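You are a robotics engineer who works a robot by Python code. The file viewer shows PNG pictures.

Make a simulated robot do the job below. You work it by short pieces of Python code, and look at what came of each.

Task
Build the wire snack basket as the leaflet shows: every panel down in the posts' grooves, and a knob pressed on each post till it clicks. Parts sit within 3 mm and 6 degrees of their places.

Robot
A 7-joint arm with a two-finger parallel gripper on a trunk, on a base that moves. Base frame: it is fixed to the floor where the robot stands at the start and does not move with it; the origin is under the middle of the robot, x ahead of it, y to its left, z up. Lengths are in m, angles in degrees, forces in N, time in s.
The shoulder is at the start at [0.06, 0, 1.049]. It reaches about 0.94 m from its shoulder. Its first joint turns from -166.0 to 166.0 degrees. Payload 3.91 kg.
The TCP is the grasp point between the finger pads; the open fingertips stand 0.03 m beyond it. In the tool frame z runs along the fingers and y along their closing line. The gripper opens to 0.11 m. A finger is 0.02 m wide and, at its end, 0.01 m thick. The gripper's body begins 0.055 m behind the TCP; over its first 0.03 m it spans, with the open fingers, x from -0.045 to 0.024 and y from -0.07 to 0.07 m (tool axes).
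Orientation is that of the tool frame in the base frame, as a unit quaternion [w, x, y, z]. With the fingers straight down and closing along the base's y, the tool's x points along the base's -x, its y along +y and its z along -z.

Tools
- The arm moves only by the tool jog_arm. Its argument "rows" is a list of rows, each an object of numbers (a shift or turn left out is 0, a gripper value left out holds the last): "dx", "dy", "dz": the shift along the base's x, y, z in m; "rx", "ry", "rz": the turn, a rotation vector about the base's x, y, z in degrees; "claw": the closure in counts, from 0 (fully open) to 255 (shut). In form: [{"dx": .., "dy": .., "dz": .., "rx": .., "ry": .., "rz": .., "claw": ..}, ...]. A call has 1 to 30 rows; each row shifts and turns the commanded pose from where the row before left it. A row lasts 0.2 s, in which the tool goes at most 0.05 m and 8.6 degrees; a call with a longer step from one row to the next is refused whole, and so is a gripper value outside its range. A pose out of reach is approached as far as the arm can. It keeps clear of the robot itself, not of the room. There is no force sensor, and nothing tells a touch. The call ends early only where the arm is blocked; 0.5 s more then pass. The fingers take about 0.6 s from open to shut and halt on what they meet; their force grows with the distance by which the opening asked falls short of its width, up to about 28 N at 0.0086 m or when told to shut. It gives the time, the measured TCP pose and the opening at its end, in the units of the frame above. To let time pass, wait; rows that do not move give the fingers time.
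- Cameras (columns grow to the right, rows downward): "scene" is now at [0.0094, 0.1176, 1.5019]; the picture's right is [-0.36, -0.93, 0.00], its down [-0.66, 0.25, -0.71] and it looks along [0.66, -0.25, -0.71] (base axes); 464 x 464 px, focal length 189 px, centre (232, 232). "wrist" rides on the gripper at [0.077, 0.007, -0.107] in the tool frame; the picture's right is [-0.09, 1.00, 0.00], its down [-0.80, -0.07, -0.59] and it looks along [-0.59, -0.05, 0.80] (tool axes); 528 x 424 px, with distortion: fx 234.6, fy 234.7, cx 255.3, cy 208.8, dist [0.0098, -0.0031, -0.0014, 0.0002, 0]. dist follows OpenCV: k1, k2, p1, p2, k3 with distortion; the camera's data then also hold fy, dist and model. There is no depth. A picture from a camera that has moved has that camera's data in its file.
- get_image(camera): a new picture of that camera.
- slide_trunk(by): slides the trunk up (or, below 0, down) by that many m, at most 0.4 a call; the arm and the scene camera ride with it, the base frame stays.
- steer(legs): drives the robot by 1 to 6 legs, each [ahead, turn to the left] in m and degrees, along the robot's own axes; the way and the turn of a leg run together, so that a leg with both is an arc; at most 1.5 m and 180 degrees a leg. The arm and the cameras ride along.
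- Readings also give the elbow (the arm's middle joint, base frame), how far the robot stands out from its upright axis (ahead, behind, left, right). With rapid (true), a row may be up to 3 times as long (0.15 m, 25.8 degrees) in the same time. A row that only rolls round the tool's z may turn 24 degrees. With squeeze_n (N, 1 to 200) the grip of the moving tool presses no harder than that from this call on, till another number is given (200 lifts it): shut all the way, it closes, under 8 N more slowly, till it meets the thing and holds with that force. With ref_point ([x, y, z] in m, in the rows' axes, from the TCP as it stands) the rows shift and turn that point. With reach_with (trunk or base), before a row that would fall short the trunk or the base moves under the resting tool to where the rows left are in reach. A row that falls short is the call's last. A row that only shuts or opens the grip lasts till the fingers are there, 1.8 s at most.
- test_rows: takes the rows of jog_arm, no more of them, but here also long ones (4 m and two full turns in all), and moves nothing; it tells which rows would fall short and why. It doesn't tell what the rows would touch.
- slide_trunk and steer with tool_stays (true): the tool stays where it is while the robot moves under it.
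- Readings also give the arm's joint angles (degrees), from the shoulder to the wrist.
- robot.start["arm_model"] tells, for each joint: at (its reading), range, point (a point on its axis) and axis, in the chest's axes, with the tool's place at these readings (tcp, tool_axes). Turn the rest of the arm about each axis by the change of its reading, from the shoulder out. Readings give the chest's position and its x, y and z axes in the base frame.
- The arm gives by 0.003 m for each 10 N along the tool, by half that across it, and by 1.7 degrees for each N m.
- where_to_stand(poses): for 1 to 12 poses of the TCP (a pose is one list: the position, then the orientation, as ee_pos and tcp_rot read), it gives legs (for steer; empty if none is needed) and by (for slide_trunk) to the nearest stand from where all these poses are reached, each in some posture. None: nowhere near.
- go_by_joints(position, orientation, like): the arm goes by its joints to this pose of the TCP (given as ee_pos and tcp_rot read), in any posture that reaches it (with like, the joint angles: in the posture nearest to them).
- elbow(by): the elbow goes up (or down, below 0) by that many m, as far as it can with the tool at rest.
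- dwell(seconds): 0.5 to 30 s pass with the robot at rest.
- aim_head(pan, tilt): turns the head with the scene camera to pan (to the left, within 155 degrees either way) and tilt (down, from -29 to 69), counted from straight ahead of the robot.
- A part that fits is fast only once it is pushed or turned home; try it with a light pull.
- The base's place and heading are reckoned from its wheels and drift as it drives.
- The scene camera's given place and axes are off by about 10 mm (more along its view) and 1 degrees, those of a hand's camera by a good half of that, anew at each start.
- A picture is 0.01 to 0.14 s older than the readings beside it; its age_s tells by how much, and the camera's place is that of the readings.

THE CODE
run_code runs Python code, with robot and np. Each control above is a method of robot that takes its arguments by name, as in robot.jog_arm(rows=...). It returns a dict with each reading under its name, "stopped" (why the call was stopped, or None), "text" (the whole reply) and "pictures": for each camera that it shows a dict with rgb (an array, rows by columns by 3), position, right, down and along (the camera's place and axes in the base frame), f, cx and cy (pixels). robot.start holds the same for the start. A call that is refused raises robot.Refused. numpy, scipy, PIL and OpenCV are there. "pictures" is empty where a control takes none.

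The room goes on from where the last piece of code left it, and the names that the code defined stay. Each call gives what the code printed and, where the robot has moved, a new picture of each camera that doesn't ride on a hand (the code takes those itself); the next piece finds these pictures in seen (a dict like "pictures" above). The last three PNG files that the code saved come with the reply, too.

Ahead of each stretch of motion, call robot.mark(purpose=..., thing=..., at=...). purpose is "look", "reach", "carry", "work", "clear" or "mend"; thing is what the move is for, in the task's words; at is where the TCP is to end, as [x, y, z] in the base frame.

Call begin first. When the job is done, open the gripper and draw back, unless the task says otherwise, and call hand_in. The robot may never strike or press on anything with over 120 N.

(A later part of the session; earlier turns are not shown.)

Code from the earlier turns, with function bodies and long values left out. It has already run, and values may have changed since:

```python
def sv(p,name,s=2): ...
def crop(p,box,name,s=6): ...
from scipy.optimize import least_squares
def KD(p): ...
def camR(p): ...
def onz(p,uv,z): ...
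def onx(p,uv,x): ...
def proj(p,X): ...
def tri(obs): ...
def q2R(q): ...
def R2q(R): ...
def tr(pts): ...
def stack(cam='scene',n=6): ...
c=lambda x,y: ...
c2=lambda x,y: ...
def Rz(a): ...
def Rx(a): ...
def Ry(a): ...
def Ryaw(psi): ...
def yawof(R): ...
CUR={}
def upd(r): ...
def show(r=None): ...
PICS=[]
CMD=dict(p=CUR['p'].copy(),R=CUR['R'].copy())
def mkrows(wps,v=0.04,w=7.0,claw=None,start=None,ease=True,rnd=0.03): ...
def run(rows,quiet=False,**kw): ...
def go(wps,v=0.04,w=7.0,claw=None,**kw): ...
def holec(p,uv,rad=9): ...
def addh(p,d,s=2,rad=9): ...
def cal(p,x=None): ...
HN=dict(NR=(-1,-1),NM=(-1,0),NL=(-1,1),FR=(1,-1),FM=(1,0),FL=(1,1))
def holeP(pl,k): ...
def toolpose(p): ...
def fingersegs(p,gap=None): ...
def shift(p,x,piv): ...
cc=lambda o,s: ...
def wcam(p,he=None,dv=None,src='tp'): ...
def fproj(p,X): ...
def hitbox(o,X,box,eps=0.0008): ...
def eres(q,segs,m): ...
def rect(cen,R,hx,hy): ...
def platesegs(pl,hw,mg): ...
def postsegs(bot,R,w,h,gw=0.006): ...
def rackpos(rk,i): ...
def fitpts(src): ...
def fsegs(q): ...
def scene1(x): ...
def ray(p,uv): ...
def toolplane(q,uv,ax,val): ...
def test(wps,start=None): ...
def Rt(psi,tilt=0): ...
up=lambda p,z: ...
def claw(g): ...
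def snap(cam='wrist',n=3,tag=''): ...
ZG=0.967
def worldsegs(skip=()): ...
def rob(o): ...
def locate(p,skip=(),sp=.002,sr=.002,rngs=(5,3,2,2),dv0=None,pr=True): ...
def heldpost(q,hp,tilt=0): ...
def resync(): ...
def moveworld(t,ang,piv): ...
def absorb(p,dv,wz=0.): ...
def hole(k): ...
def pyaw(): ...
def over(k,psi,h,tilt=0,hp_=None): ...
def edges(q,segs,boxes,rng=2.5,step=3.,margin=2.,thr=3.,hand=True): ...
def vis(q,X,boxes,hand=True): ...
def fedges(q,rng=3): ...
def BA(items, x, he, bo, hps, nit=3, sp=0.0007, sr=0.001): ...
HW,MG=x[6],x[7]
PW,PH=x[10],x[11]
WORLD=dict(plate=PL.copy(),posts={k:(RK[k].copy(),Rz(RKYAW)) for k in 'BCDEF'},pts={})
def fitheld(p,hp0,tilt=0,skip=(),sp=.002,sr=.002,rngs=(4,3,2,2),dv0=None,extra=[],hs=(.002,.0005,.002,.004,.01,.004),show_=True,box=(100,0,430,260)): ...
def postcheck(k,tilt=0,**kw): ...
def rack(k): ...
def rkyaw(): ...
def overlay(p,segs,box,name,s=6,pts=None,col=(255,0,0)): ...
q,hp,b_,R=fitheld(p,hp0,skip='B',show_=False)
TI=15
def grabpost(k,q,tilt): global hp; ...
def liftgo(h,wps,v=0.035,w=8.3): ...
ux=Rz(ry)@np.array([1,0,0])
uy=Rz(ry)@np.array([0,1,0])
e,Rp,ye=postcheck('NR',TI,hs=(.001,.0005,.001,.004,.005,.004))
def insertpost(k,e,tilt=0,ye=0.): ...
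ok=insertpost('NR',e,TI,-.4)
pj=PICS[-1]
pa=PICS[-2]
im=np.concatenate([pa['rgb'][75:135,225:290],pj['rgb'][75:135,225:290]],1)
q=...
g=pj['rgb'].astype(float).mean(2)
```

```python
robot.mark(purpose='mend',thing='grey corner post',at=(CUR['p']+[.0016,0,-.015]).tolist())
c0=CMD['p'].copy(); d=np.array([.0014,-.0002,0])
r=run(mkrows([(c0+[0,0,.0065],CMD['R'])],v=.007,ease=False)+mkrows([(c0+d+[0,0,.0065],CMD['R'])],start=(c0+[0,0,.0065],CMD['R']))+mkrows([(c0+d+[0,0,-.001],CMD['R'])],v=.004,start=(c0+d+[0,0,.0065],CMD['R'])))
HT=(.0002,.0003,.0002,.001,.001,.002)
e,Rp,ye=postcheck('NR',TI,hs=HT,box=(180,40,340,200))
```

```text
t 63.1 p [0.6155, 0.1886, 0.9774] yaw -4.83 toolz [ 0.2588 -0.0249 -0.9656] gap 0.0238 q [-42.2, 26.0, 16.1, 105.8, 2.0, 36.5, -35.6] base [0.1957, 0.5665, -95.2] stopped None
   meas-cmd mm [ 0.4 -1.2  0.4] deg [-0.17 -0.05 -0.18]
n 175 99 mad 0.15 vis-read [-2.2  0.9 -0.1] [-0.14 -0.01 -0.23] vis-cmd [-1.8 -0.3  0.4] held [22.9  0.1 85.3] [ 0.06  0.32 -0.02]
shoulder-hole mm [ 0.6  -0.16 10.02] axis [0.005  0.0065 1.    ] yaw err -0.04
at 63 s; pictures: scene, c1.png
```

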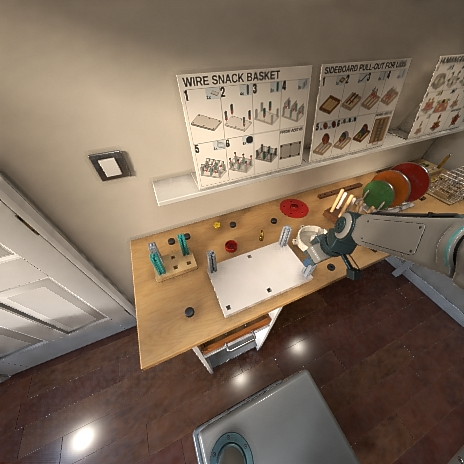

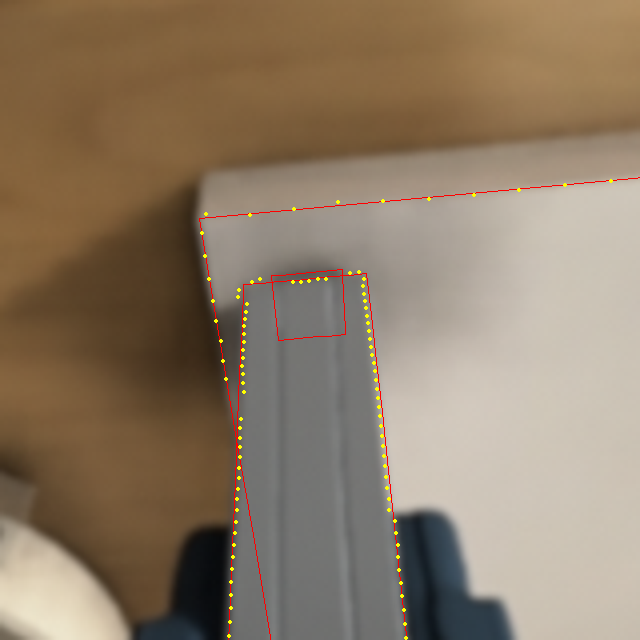

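```python
def seatpost(k,e2,tilt):
    robot.mark(purpose='work',thing='post',at=(CMD['p']-[0,0,e2[2]]).tolist())
    r=go([(CMD['p']+[-.4*e2[0],-.4*e2[1],-e2[2]-.003],CMD['R'])],v=0.006)
    e3,Rp,ye=postcheck(k,tilt,hs=HT)
    if e3[2]>.0015: print('NOT SEATED'); return False
    robot.mark(purpose='clear',thing='post',at=(CMD['p']+[0,0,.07]).tolist())
    r=run([dict(claw=claw(0.04))],quiet=True)
    WORLD['posts'][k]=(hole(k),Rz(pyaw())); return True
ok=seatpost('NR',e,TI)
if ok:
    robot.mark(purpose='reach',thing='grey corner post',at=up(rack('F'),ZG).tolist())
    Rg=Rt(rkyaw(),TI)
    wp=[(up(CMD['p'],1.025),CMD['R']),(up(CMD['p'],1.042)+[.015,.025,0],CMD['R']),(up(rack('F'),1.04)+[-.02,-.02,0],Rg),(up(rack('F'),1.028),Rg),(up(rack('F'),1.022),Rg)]
    test(wp+[(up(rack('F'),ZG),Rg)])
    r=go(wp,v=0.04,w=8.3)
    p=snap(); q,S,m=locate(p); overlay(q,S+fsegs(q),(100,0,430,260),'c2.png',4,pts=m[2]); print(q['T']-rack('F'))
```

```text
t 64.1 p [0.6165, 0.1894, 0.9687] yaw -4.94 toolz [ 0.2627 -0.0273 -0.9645] gap 0.0238 q [-42.1, 26.8, 16.1, 106.6, 2.0, 34.7, -35.7] base [0.1957, 0.5665, -95.2] stopped None
   meas-cmd mm [ 1.6 -0.4  4.8] deg [-0.28 -0.29 -0.31]
n 134 105 mad 0.17 vis-read [-1.1  0.3 -2.4] [-0.07  0.19  0.12] vis-cmd [ 0.5 -0.1  2.3] held [23.1  0.1 85.2] [ 0.05  0.36 -0.01]
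shoulder-hole mm [ 2.5   0.06 -0.97] axis [0.005  0.0074 1.    ] yaw err 0.16
every row is in reach
t 68.7 p [0.9157, 0.6382, 1.0229] yaw -5.28 toolz [ 0.2587 -0.0299 -0.9655] gap 0.0399 q [-101.9, 55.5, 12.8, 43.7, -16.8, 67.9, 22.9] base [0.1957, 0.5665, -95.2] stopped None
   meas-cmd mm [-1.3 -1.   0.9] deg [-0.34 -0.06 -0.02]
n 257 mad px 0.35 vis-read mm [-0.6  0.4 -1.7] deg [-0.22  0.2  -0.31] vis-cmd [-2.  -0.6 -0.8] sd [0.14 0.08 0.18 1.05 1.13 0.84]
[-0.002  -0.0006  0.1426]
at 69 s; pictures: scene, c1.png, c2.png
```

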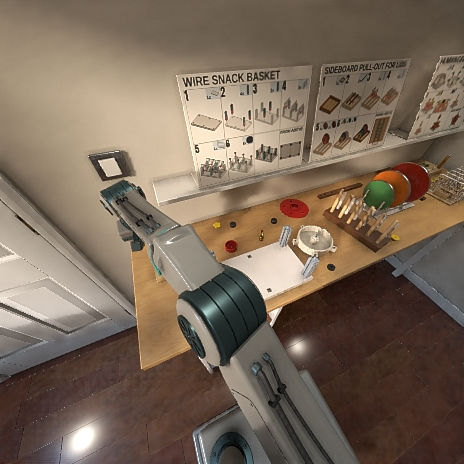

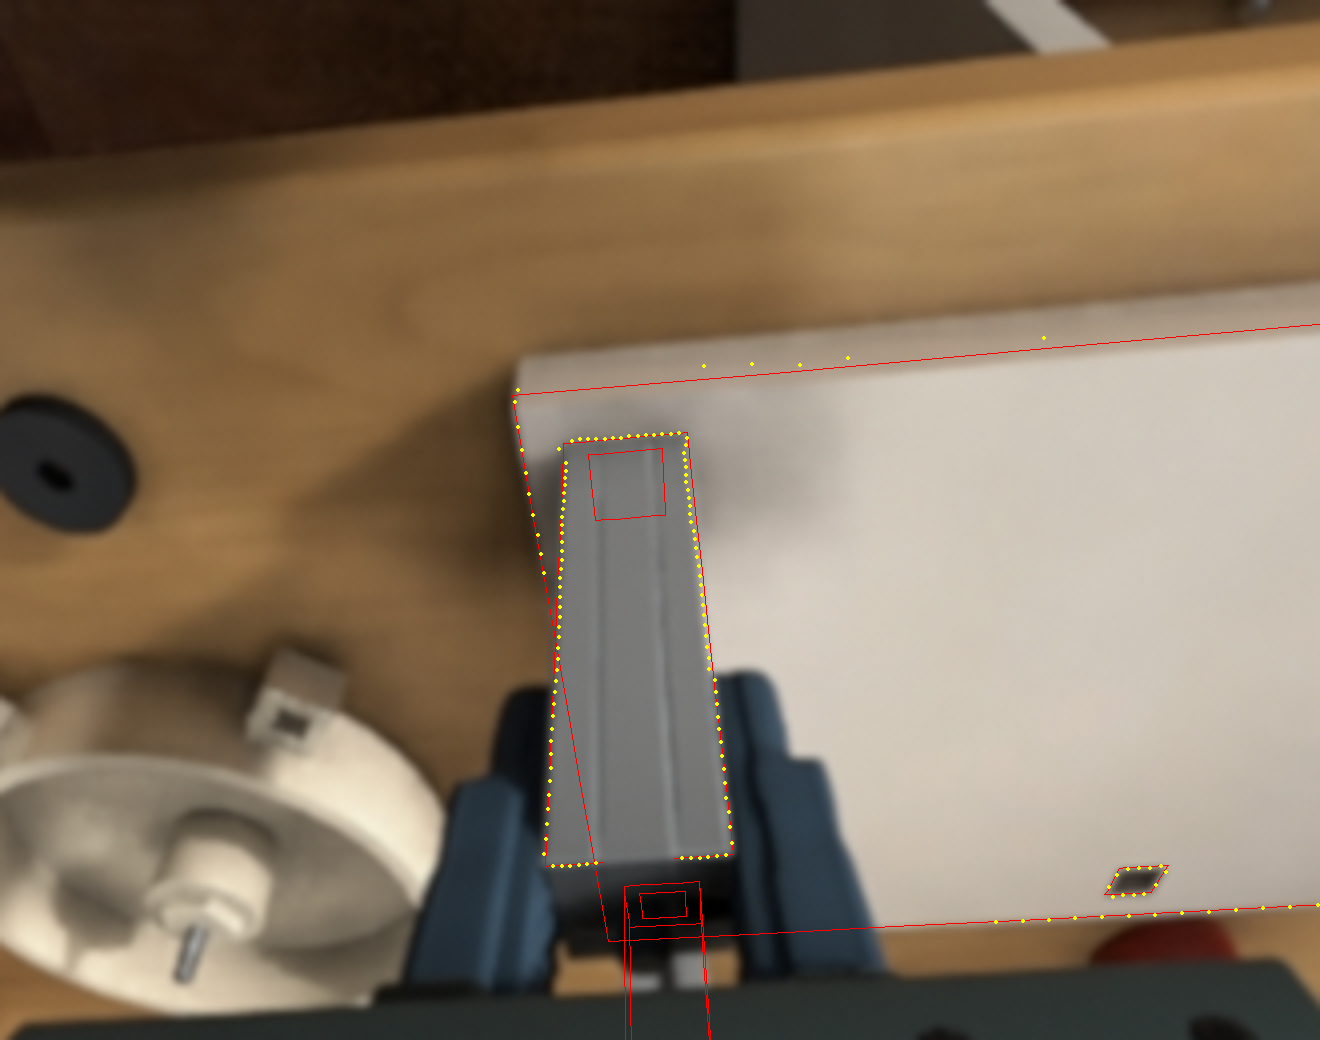

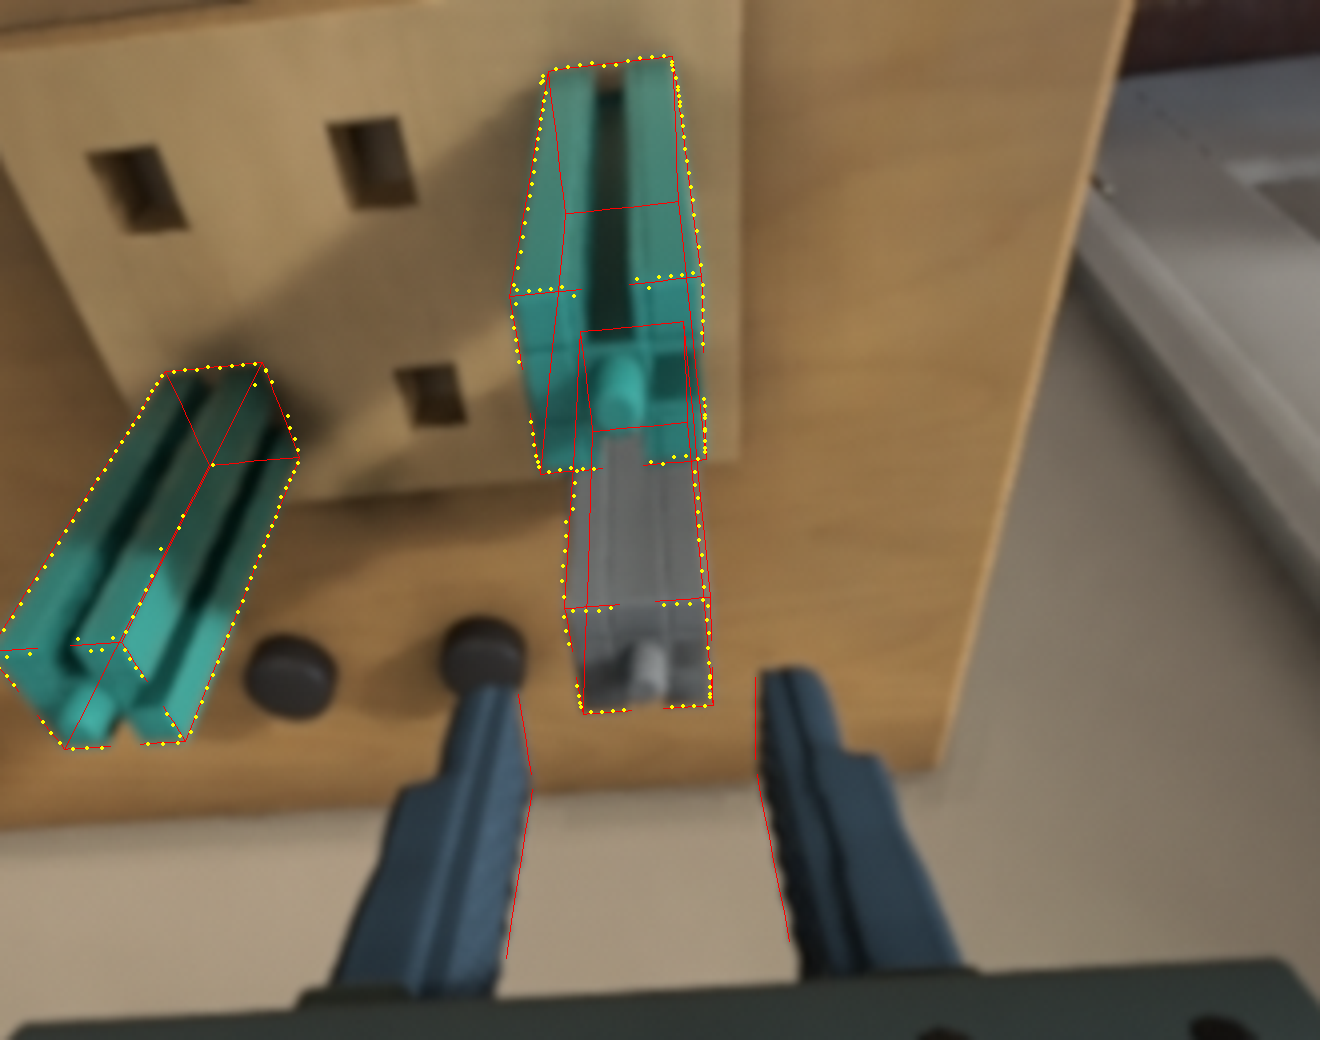

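```python
grabpost('F',q,TI)
P,R=over('NL',-90,0.024,TI)
robot.mark(purpose='carry',thing='grey corner post',at=(P-[0,0,.024]).tolist())
c0=CMD['p'].copy()
r=liftgo(.03,[(c0-uy*.045-ux*.008+[0,0,.06],CMD['R']),(c0-uy*.052-ux*.085+[0,0,.06],CMD['R']),(np.array([.72,.555,1.025]),Rt(-55,TI)),(P+[.004,.004,.012],R),(P,R)],v=0.025)
e,Rp,ye=postcheck('NL',TI,hs=HT)
```

```text
t 70.6 p [0.9211, 0.6394, 0.967] yaw -5.41 toolz [ 0.2568 -0.0281 -0.966 ] gap 0.0239 q [-101.8, 58.2, 12.3, 47.3, -17.3, 61.6, 24.0] base [0.1957, 0.5665, -95.2] stopped None
   meas-cmd mm [ 2.1 -0.4 -0.8] deg [-0.2   0.05 -0.12]
n 274 63 mad 0.26 vis-read [-2.2 -0.4 -0.4] [-0.21  0.   -0.19] vis-cmd [-0.1 -0.8 -1.2] held [26.3 -0.6 84.3] [ 0.41  1.06 -0.13]
in rack [-1.8919 -1.1992 -0.2622]
t 75.2 p [0.6394, 0.4819, 0.9917] yaw -95.05 toolz [-0.0256 -0.26   -0.9653] gap 0.0239 q [-107.6, 20.4, -10.8, 111.4, -14.5, 51.5, 106.7] base [0.1957, 0.5665, -95.2] stopped None
   meas-cmd mm [-0.2 -2.5  0.4] deg [-0.13  0.15  0.  ]
n 226 97 mad 0.27 vis-read [ 0.4  2.9 -0.1] [-0.02 -0.01 -0.11] vis-cmd [0.2 0.4 0.3] held [26.5 -0.8 84.4] [ 0.35  1.08 -0.08]
shoulder-hole mm [-0.18  0.35 24.18] axis [ 0.0069 -0.0172  0.9998] yaw err -0.09
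at 75 s; pictures: scene, c1.png
```

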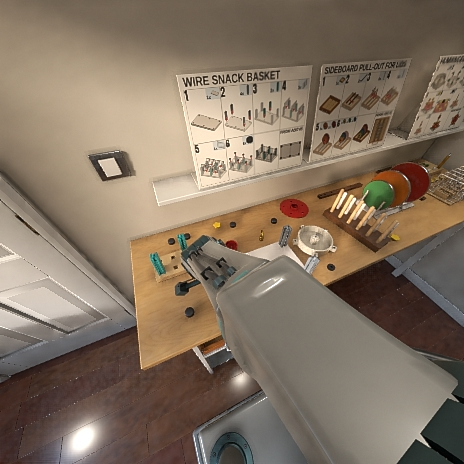

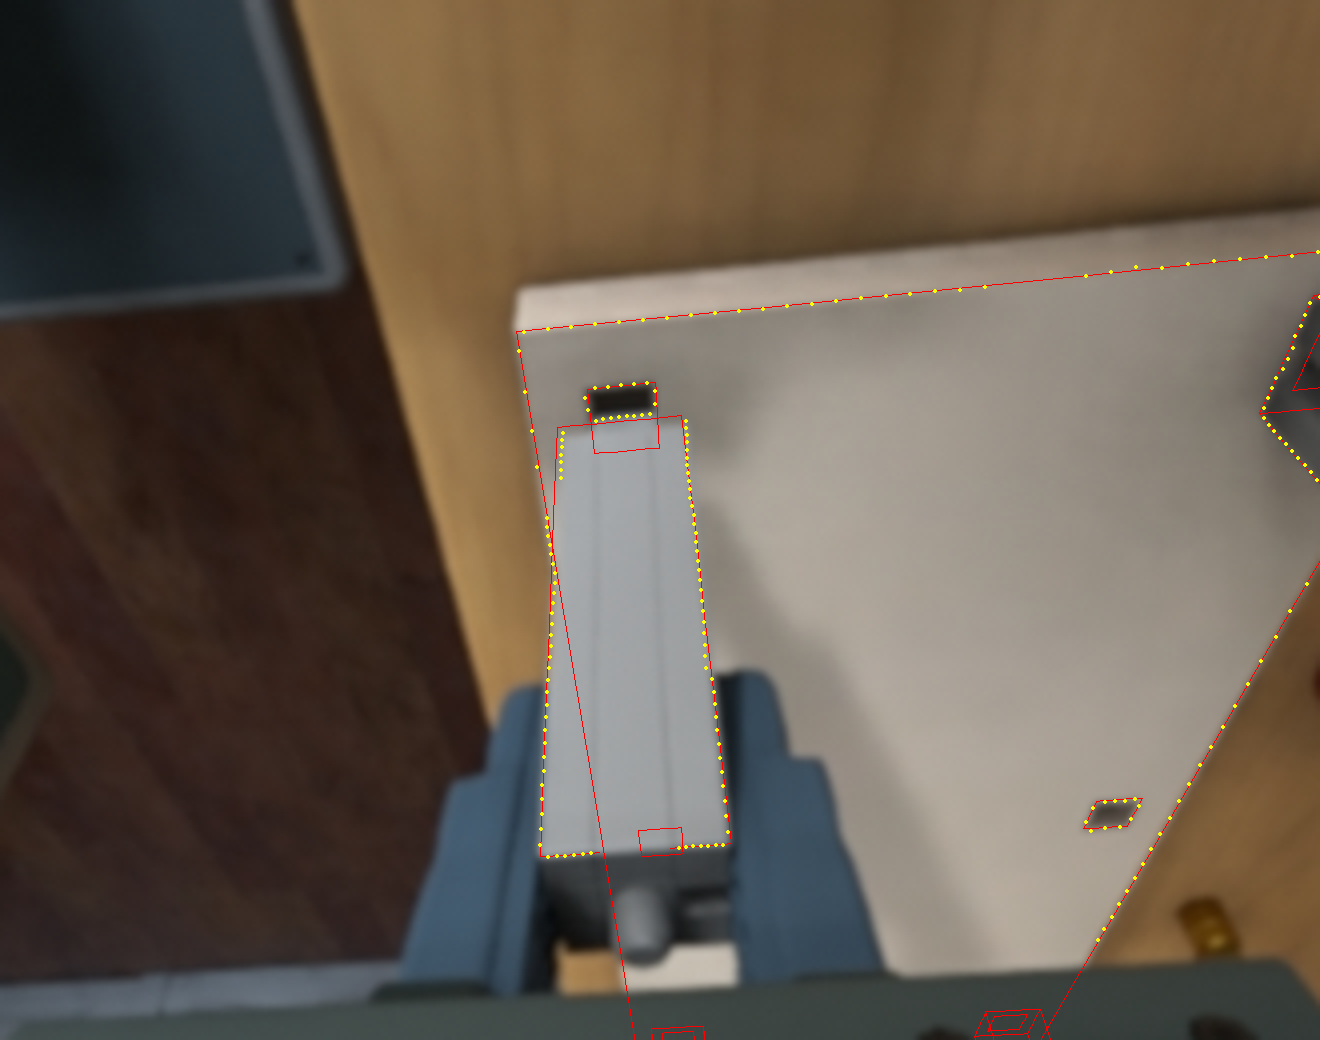

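```python
PEGH,PEGL=.0069,.015
def heldsegs(b_,R,tilt):
    s_,bx=postsegs(b_,R,PW,PH,gw=.009); S=[s_[0],s_[4],s_[1],s_[2]]
    L=lambda *v:b_+R@np.array(v)
    S+=[(L(-PW/2,-PW/2,0),L(-PW/2,-.007,0)),(L(-PW/2,.007,0),L(-PW/2,PW/2,0))]
    if tilt>8: S+=[(L(-PEGH,-PEGH,-PEGL),L(-PEGH,PEGH,-PEGL))]
    else: S+=[(L(-PW/2,-.007,0),L(-PW/2,.007,0))]
    return S,bx
def fitheld(p,hp0,tilt=0,skip=(),sp=.002,sr=.002,rngs=(4,3,2,2),dv0=None,extra=[],hs=(.002,.0005,.0003,.004,.01,.004),show_=True,box=(100,0,430,260),peg=True):
    S0,B0=worldsegs(skip); S0=S0+extra; y=np.r_[np.zeros(6) if dv0 is None else dv0,hp0]; Rv=Rt(0,tilt)
    def mod(y):
        q=wcam(p,dv=y[:6]); b_,R=heldpost(q,y[6:],tilt); s_,bx=heldsegs(b_,R,tilt if peg else 0); return q,s_,bx
    for rng in rngs:
        q,s_,bx=mod(y); m=edges(q,S0,B0+[(bx[0]-bx[1][:,2]*.002,bx[1],np.array(bx[2])+.0025)],rng=rng)
        mh=edges(q,s_,B0,rng=min(rng,3),step=1.5,margin=1.5,hand=False)
        def f(y):
            q,s_,bx=mod(y); return np.r_[rob(eres(q,S0,m)/.6),rob(eres(q,s_,mh)/.6),y[:3]/sp,y[3:6]/sr,np.r_[Rv@(y[6:9]-hp0[:3]),y[9:]-hp0[3:]]/hs]
        so=least_squares(f,y,x_scale=.01);y=so.x
    q,s_,bx=mod(y); b_,R=heldpost(q,y[6:],tilt); p['dv']=y[:6]
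    print('n',len(m[0]),len(mh[0]),'mad %.2f'%np.median(abs(eres(q,S0,m))),'vis-read',(y[:3]*1000).round(1),np.degrees(y[3:6]).round(2),'vis-cmd',((q['T']-p['cp'])*1000).round(1),'held',(y[6:9]*1000).round(1),np.degrees(y[9:]).round(2))
    eh=eres(q,s_,mh); print('   held edge res',[round(float(np.median(eh[mh[0]==i])),2) if (mh[0]==i).any() else None for i in range(len(s_))])
    if show_: overlay(q,S0+s_,box,'c1.png',4 if box[2]-box[0]>200 else 8,pts=np.r_[m[2],mh[2]])
    return q,y[6:],b_,R
def platesegs(pl,hw,mg,th=0.018):
    R=Rz(pl[3]);S=[]
    for k in HN: S+=rect(holeP(pl,k),R,hw/2,hw/2)
    return S+rect(np.array(pl[:3]),R,pl[4]/2+mg,pl[5]+mg)
p=PICS[-1]; hp0=np.r_[Rt(0,TI).T@np.array([0,0,-.0880]),0,0,0]
q,hp,b_,R=fitheld(p,hp0,TI,box=(200,60,330,230)); e=b_-hole('NL'); print(e*1000,R[:,2],'tip',(e-R[:,2]*PEGL)*1000)
# plate thickness
o,d=ray(q,(100+1000/4-.5,238/4-.5)); n_=Rz(pyaw())@np.array([0,1,0]); t=((hole('NL')+n_*MG-o)@n_)/(d@n_); print(o+t*d)
```

```text
n 227 110 mad 0.27 vis-read [ 0.4  2.9 -0.2] [-0.02 -0.01 -0.11] vis-cmd [0.2 0.4 0.3] held [24.6 -0.3 84.8] [-0.01  0.13 -0.1 ]
   held edge res [0.14, -0.13, -0.08, -0.11, -0.04, 0.13, 0.13]
[ 0.1181 -1.623  24.2167] [ 0.0023 -0.0001  1.    ] tip [ 0.0828 -1.6222  9.2167]
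[0.7221 0.5009 0.8573]
at 75 s; pictures: c1.png
```

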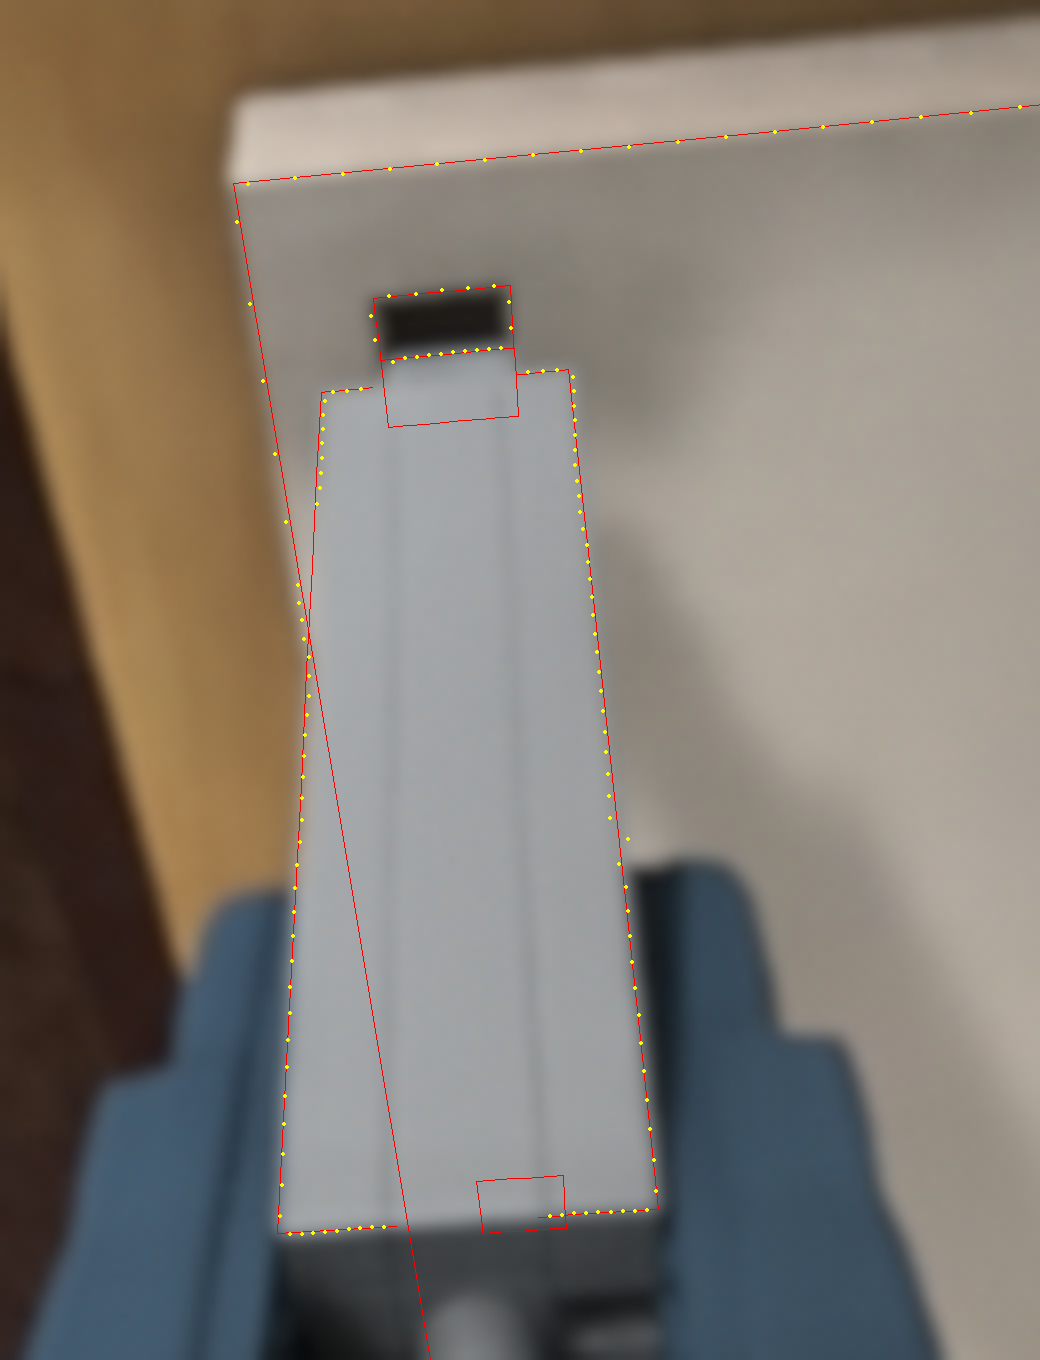

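```python
HT=(.0004,.0003,.0002,.002,.002,.002)
def insertpost(k,e,tilt=0,ye=0.):
    R=Rz(-ye)@CMD['R']
    for it in range(3):
        if np.abs(e[:2]).max()<.0005 or (it>0 and np.abs(e[:2]).max()<.0006): break
        h=max(.0175,e[2]-.006)
        r=go([(CMD['p']+[-e[0],-e[1],h-e[2]],R)],v=0.01,quiet=True)
        e,Rp,ye=postcheck(k,tilt,hs=HT,show_=False)
    c0=CMD['p'].copy(); lag0=CUR['p'][2]-CMD['p'][2]; d=np.array([-e[0],-e[1],0])*.7
    r=go([(c0+d+[0,0,-.002],R),(c0+d+[0,0,-e[2]+.010],R)],v=0.006)
    e2,Rp,ye=postcheck(k,tilt,hs=HT,peg=False,box=(200,60,330,230))
    if e2[2]>.0128 : print('JAM?'); return False
    robot.mark(purpose='work',thing='post',at=(CMD['p']-[0,0,e2[2]]).tolist())
    r=go([(CMD['p']+[0,0,-e2[2]-.003],CMD['R'])],v=0.006)
    e3,Rp,ye=postcheck(k,tilt,hs=HT,peg=False)
    if e3[2]>.0015: print('NOT SEATED'); return False
    robot.mark(purpose='clear',thing='post',at=(CMD['p']+[0,0,.07]).tolist())
    r=run([dict(claw=claw(0.04))],quiet=True)
    WORLD['posts'][k]=(hole(k),Rz(pyaw())); return True
ok=insertpost('NL',e,TI); print(ok)
```

```text
n 210 110 mad 0.24 vis-read [-0.5  3.5  0.4] [ 0.05 -0.03  0.19] vis-cmd [-0.2  0.7  1. ] held [24.5 -0.3 84.9] [-0.06  0.12 -0.1 ]
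   held edge res [0.12, -0.01, -0.1, -0.1, -0.05, 0.17, 0.03]
shoulder-hole mm [-0.4   0.15 18.9 ] axis [0.0015 0.0009 1.    ] yaw err 0.07
t 76.8 p [0.6395, 0.4843, 0.9758] yaw -95.33 toolz [-0.0335 -0.2636 -0.9641] gap 0.0239 q [-107.8, 22.0, -10.7, 111.8, -14.6, 50.1, 107.9] base [0.1957, 0.5664, -95.2] stopped None
   meas-cmd mm [-0.3 -1.6 -0.6] deg [-0.35  0.52 -0.37]
n 199 112 mad 0.24 vis-read [-0.2  2.6  1.4] [ 0.11 -0.08 -0.11] vis-cmd [-0.4  1.   0.9] held [24.6 -0.3 84.9] [-0.07  0.16 -0.1 ]
   held edge res [0.12, -0.02, -0.12, -0.06, -0.14, -0.06, 0.21]
shoulder-hole mm [-0.71  0.37  9.89] axis [0.0062 0.0009 1.    ] yaw err -0.34
t 77.8 p [0.639, 0.4844, 0.967] yaw -95.38 toolz [-0.0263 -0.2599 -0.9653] gap 0.0239 q [-109.4, 22.9, -12.7, 112.5, -13.6, 48.1, 107.3] base [0.1957, 0.5664, -95.2] stopped None
   meas-cmd mm [-0.8 -1.5  3.5] deg [-0.13  0.11 -0.32]
n 180 112 mad 0.22 vis-read [ 0.   2.3 -0.2] [-0.1  -0.03 -0.07] vis-cmd [-0.8  0.7  3.3] held [24.4 -0.2 84.9] [-0.09  0.08 -0.08]
   held edge res [0.09, 0.02, -0.08, -0.12, -0.12, -0.88, 0.08]
shoulder-hole mm [-0.53 -0.05 -0.55] axis [0.0003 0.0019 1.    ] yaw err -0.27
True
at 79 s; pictures: scene, c1.png
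```

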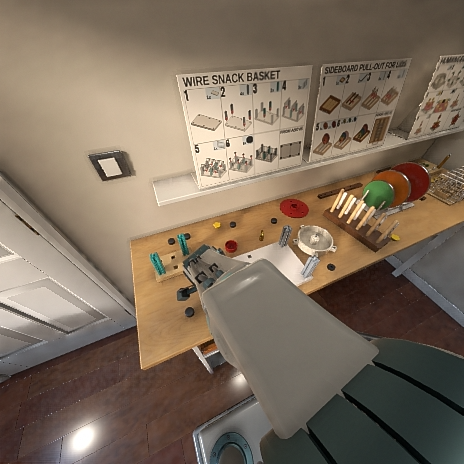

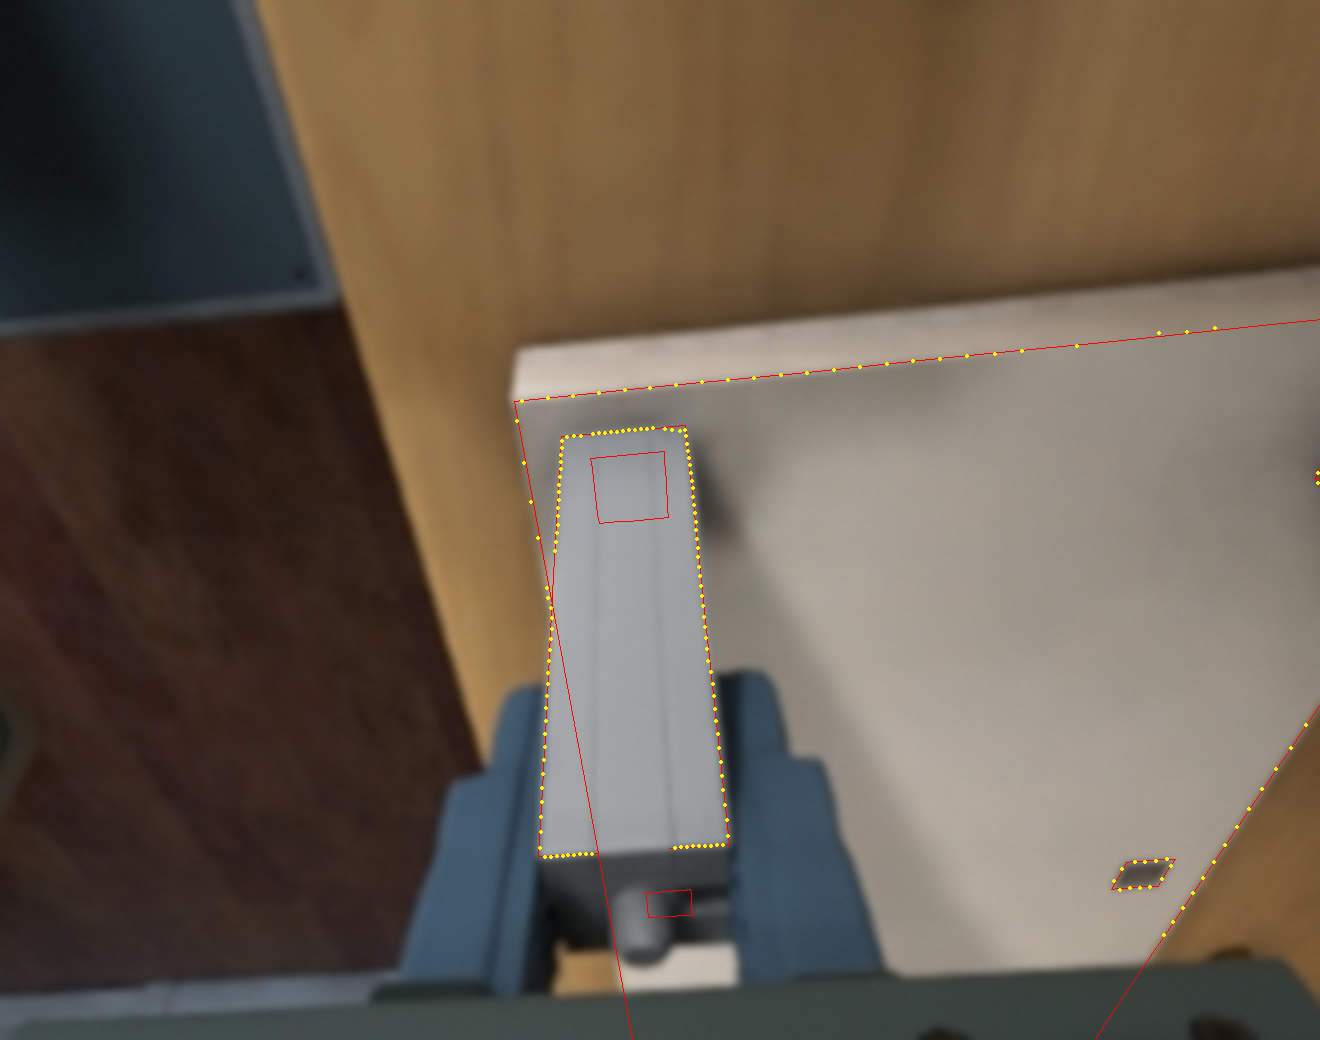

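```python
robot.mark(purpose='reach',thing='green middle post',at=up(rack('D'),ZG).tolist())
Rg=Rt(rkyaw(),TI)
wp=[(up(CMD['p'],1.025),CMD['R']),(up(CMD['p'],1.042)+[.03,.005,0],Rt(-85,TI)),(up(rack('D'),1.035)+[-.025,0,0],Rg),(up(rack('D'),1.022),Rg)]
test(wp+[(up(rack('D'),ZG),Rg)])
r=go(wp,v=0.035,w=8.3)
p=snap(); q,S,m=locate(p); overlay(q,S+fsegs(q),(100,0,430,260),'c2.png',4,pts=m[2]); print(q['T']-rack('D'))
```

```text
every row is in reach
t 82.2 p [0.9084, 0.5386, 1.0205] yaw -5.19 toolz [ 0.2608 -0.0258 -0.965 ] gap 0.0397 q [-92.0, 50.3, 13.8, 54.1, -15.1, 61.9, 15.2] base [0.1957, 0.5665, -95.2] stopped None
   meas-cmd mm [ 0.8 -0.5 -1.5] deg [-0.13 -0.18  0.13]
n 230 mad px 0.29 vis-read mm [-2.5 -1.2 -1.2] deg [ 0.14 -0.07 -0.07] vis-cmd [-1.7 -1.7 -2.7] sd [0.14 0.1  0.13 1.09 1.19 1.07]
[-0.0017 -0.0017  0.1407]
at 82 s; pictures: scene, c2.png
```

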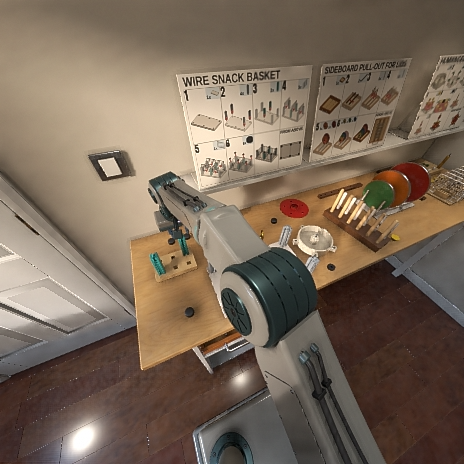

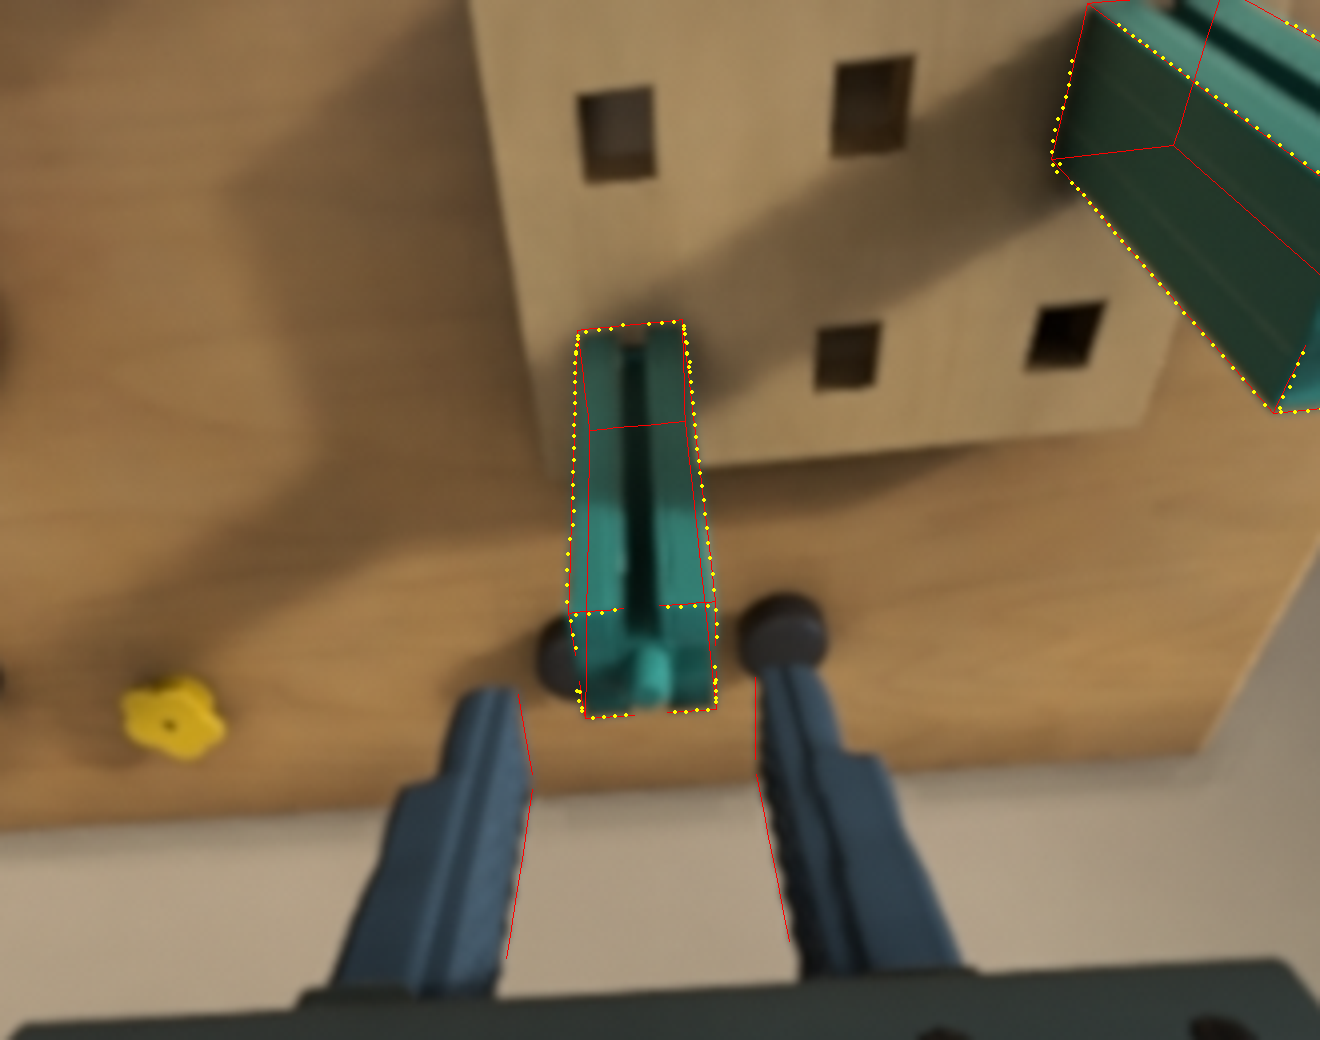

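```python
def grabpost(k,q,tilt):
    global hp
    d=rack(k)-q['T']; d[2]=ZG-q['T'][2]
    r=go([(CMD['p']+d*[1,1,.25],CMD['R']),(CMD['p']+d,CMD['R'])],v=0.018,quiet=True)
    r=run([dict(claw=255)]); assert 0.021<CUR['gap']<0.026
    p=snap(); hp0=np.r_[Rt(0,tilt).T@np.array([0,0,rack(k)[2]-ZG]),0,0,0]; q,hp,b_,R=fitheld(p,hp0,tilt,skip=[k],show_=False,peg=False,hs=(.002,.0005,.001,.004,.01,.004)); print('in rack',(b_-rack(k))*1000)
    del WORLD['posts'][k]
grabpost('D',q,TI)
P,R=over('FM',90,0.024,TI)
robot.mark(purpose='carry',thing='green middle post',at=(P-[0,0,.024]).tolist())
c0=CMD['p'].copy()
r=liftgo(.03,[(np.array([.86,.50,1.025]),Rt(0,TI)),(np.array([.842,.43,1.025]),Rt(25,TI)),(P+[.004,.006,.012],R),(P,R)],v=0.025)
e,Rp,ye=postcheck('FM',TI,hs=(.001,.0005,.0003,.003,.005,.003),box=(200,60,330,230))
```

```text
t 84.0 p [0.9085, 0.5387, 0.9682] yaw -5.19 toolz [ 0.2627 -0.0258 -0.9645] gap 0.0236 q [-92.1, 52.7, 13.1, 58.2, -15.8, 55.4, 16.5] base [0.1957, 0.5665, -95.2] stopped None
   meas-cmd mm [-0.9 -2.1 -1.5] deg [-0.14 -0.3   0.13]
n 166 115 mad 0.17 vis-read [ 0.4  1.1 -1. ] [0.11 0.02 0.17] vis-cmd [-0.5 -1.  -2.5] held [23.8  0.3 86.3] [-0.15  0.57 -0.03]
   held edge res [0.18, -0.04, -0.15, -0.16, -0.12, 0.03, -0.01]
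in rack [ 1.0925  0.8699 -0.8872]
t 88.1 p [0.7766, 0.3253, 0.9903] yaw 84.76 toolz [ 0.0231  0.26   -0.9653] gap 0.0239 q [-50.7, 49.9, 41.6, 70.4, -16.4, 71.2, -92.9] base [0.1957, 0.5665, -95.2] stopped None
   meas-cmd mm [ 0.3 -0.6 -2.2] deg [ 0.14  0.03 -0.14]
n 115 110 mad 0.09 vis-read [-0.7 -2.2  0.3] [-0.01 -0.04  0.09] vis-cmd [-0.4 -2.8 -1.9] held [24.4  0.2 86. ] [-0.27  1.14 -0.  ]
   held edge res [-0.05, 0.02, -0.11, -0.06, -0.88, -0.76, 0.68]
shoulder-hole mm [-0.19 -3.12 22.24] axis [0.0044 0.0161 0.9999] yaw err 0.06
at 88 s; pictures: scene, c1.png
```

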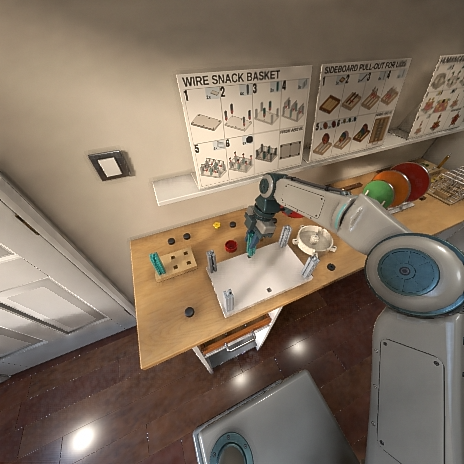

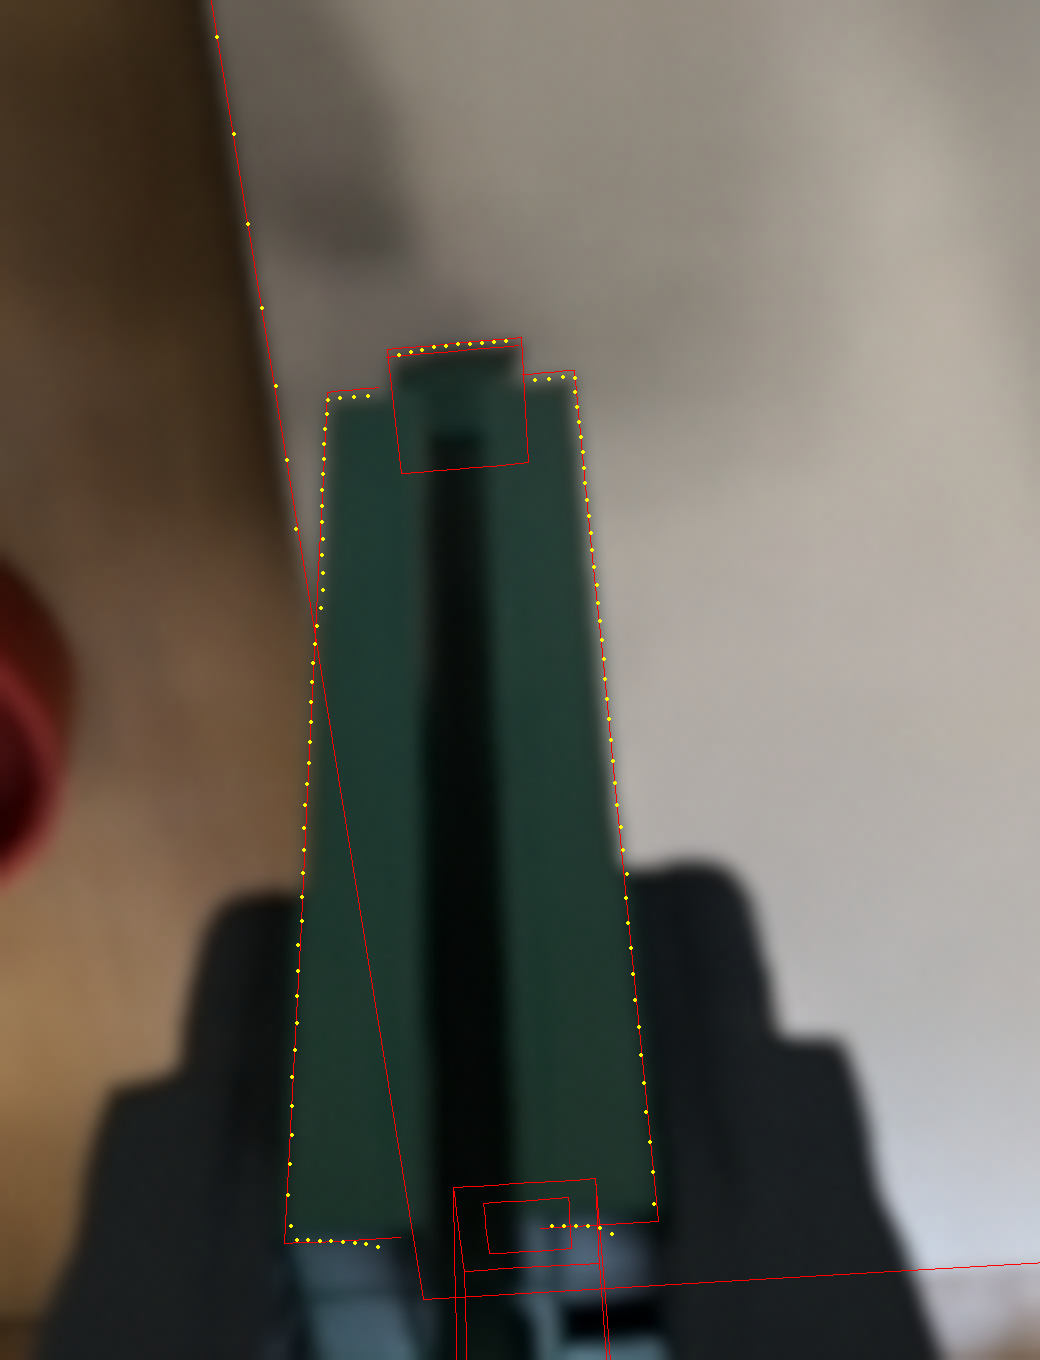

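```python
_hs=heldsegs
def heldsegs(b_,R,tilt):
    S,bx=_hs(b_,R,tilt); return S[:6],bx
p=PICS[-1]; q,hp,b_,R=fitheld(p,hp,TI,hs=(.001,.0005,.0003,.003,.005,.003),box=(100,0,430,260)); e=b_-hole('FM'); print(e*1000,R[:,2])
```

```text
n 119 100 mad 0.10 vis-read [-0.7 -2.3  0.3] [ 0.01 -0.03  0.07] vis-cmd [-0.4 -2.9 -1.9] held [23.7  0.2 86.1] [-0.25  0.77 -0.  ]
   held edge res [-0.13, 0.08, -0.1, -0.07, -0.06, 0.05]
[-0.1008 -2.5692 22.2975] [0.0039 0.0094 0.9999]
at 88 s; pictures: c1.png
```

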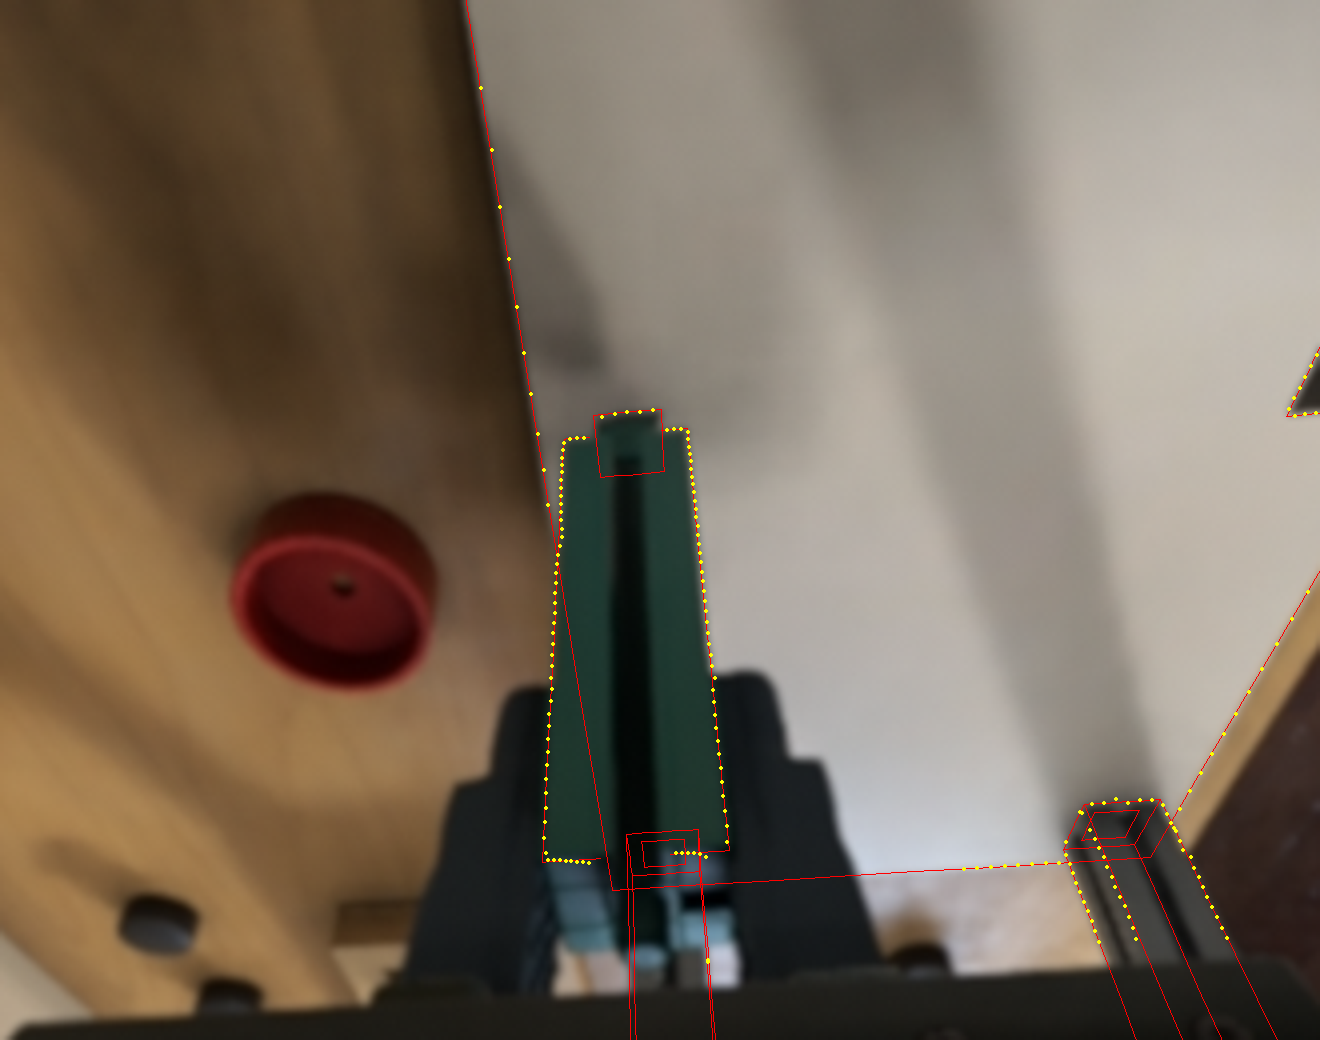

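```python
hp[:3]+=0.0006*(np.array([.081,0.005,-.111])-hp[:3])/0.2
e=e+[0,-.0002,.0005]
ok=insertpost('FM',e,TI); print(ok)
```

```text
n 116 100 mad 0.10 vis-read [-0.3 -2.1  0.5] [-0.05 -0.04  0.12] vis-cmd [-0.2 -3.1 -1.7] held [23.9  0.2 85.6] [-0.27  0.72 -0.01]
   held edge res [-0.02, 0.01, 0.05, -0.34, -0.33, 0.07]
shoulder-hole mm [ 0.05 -0.31 17.58] axis [0.005  0.0094 0.9999] yaw err -0.00
t 89.4 p [0.7757, 0.3276, 0.9795] yaw 84.68 toolz [ 0.0233  0.2598 -0.9654] gap 0.0239 q [-50.9, 50.5, 41.3, 71.3, -16.7, 69.7, -92.6] base [0.1957, 0.5665, -95.2] stopped None
   meas-cmd mm [-0.7 -1.3 -0.1] deg [ 0.13  0.04 -0.21]
n 106 102 mad 0.10 vis-read [ 0.8 -1.7 -0.5] [ 0.   -0.04  0.07] vis-cmd [ 0.1 -3.  -0.7] held [23.9  0.2 85.6] [-0.26  0.72 -0.01]
   held edge res [-0.05, 0.01, 0.06, -0.24, -0.3, 0.06]
shoulder-hole mm [ 0.37 -0.   11.09] axis [0.0046 0.0092 0.9999] yaw err -0.04
t 90.4 p [0.7761, 0.3281, 0.9683] yaw 84.68 toolz [ 0.0233  0.2598 -0.9654] gap 0.0239 q [-51.0, 51.2, 41.1, 71.9, -17.0, 68.5, -92.7] base [0.1957, 0.5665, -95.2] stopped None
   meas-cmd mm [-0.3 -0.8  2.8] deg [ 0.13  0.04 -0.21]
n 103 100 mad 0.08 vis-read [ 0.4 -2.  -0.7] [-0.05 -0.04  0.11] vis-cmd [ 0.1 -2.8  2.1] held [24.1  0.2 85.5] [-0.22  0.77 -0.02]
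   held edge res [-0.01, 0.01, -0.07, -0.23, 0.01, 0.02]
shoulder-hole mm [ 0.36 -0.05 -0.19] axis [0.0041 0.0106 0.9999] yaw err -0.05
True
at 91 s; pictures: scene, c1.png
```

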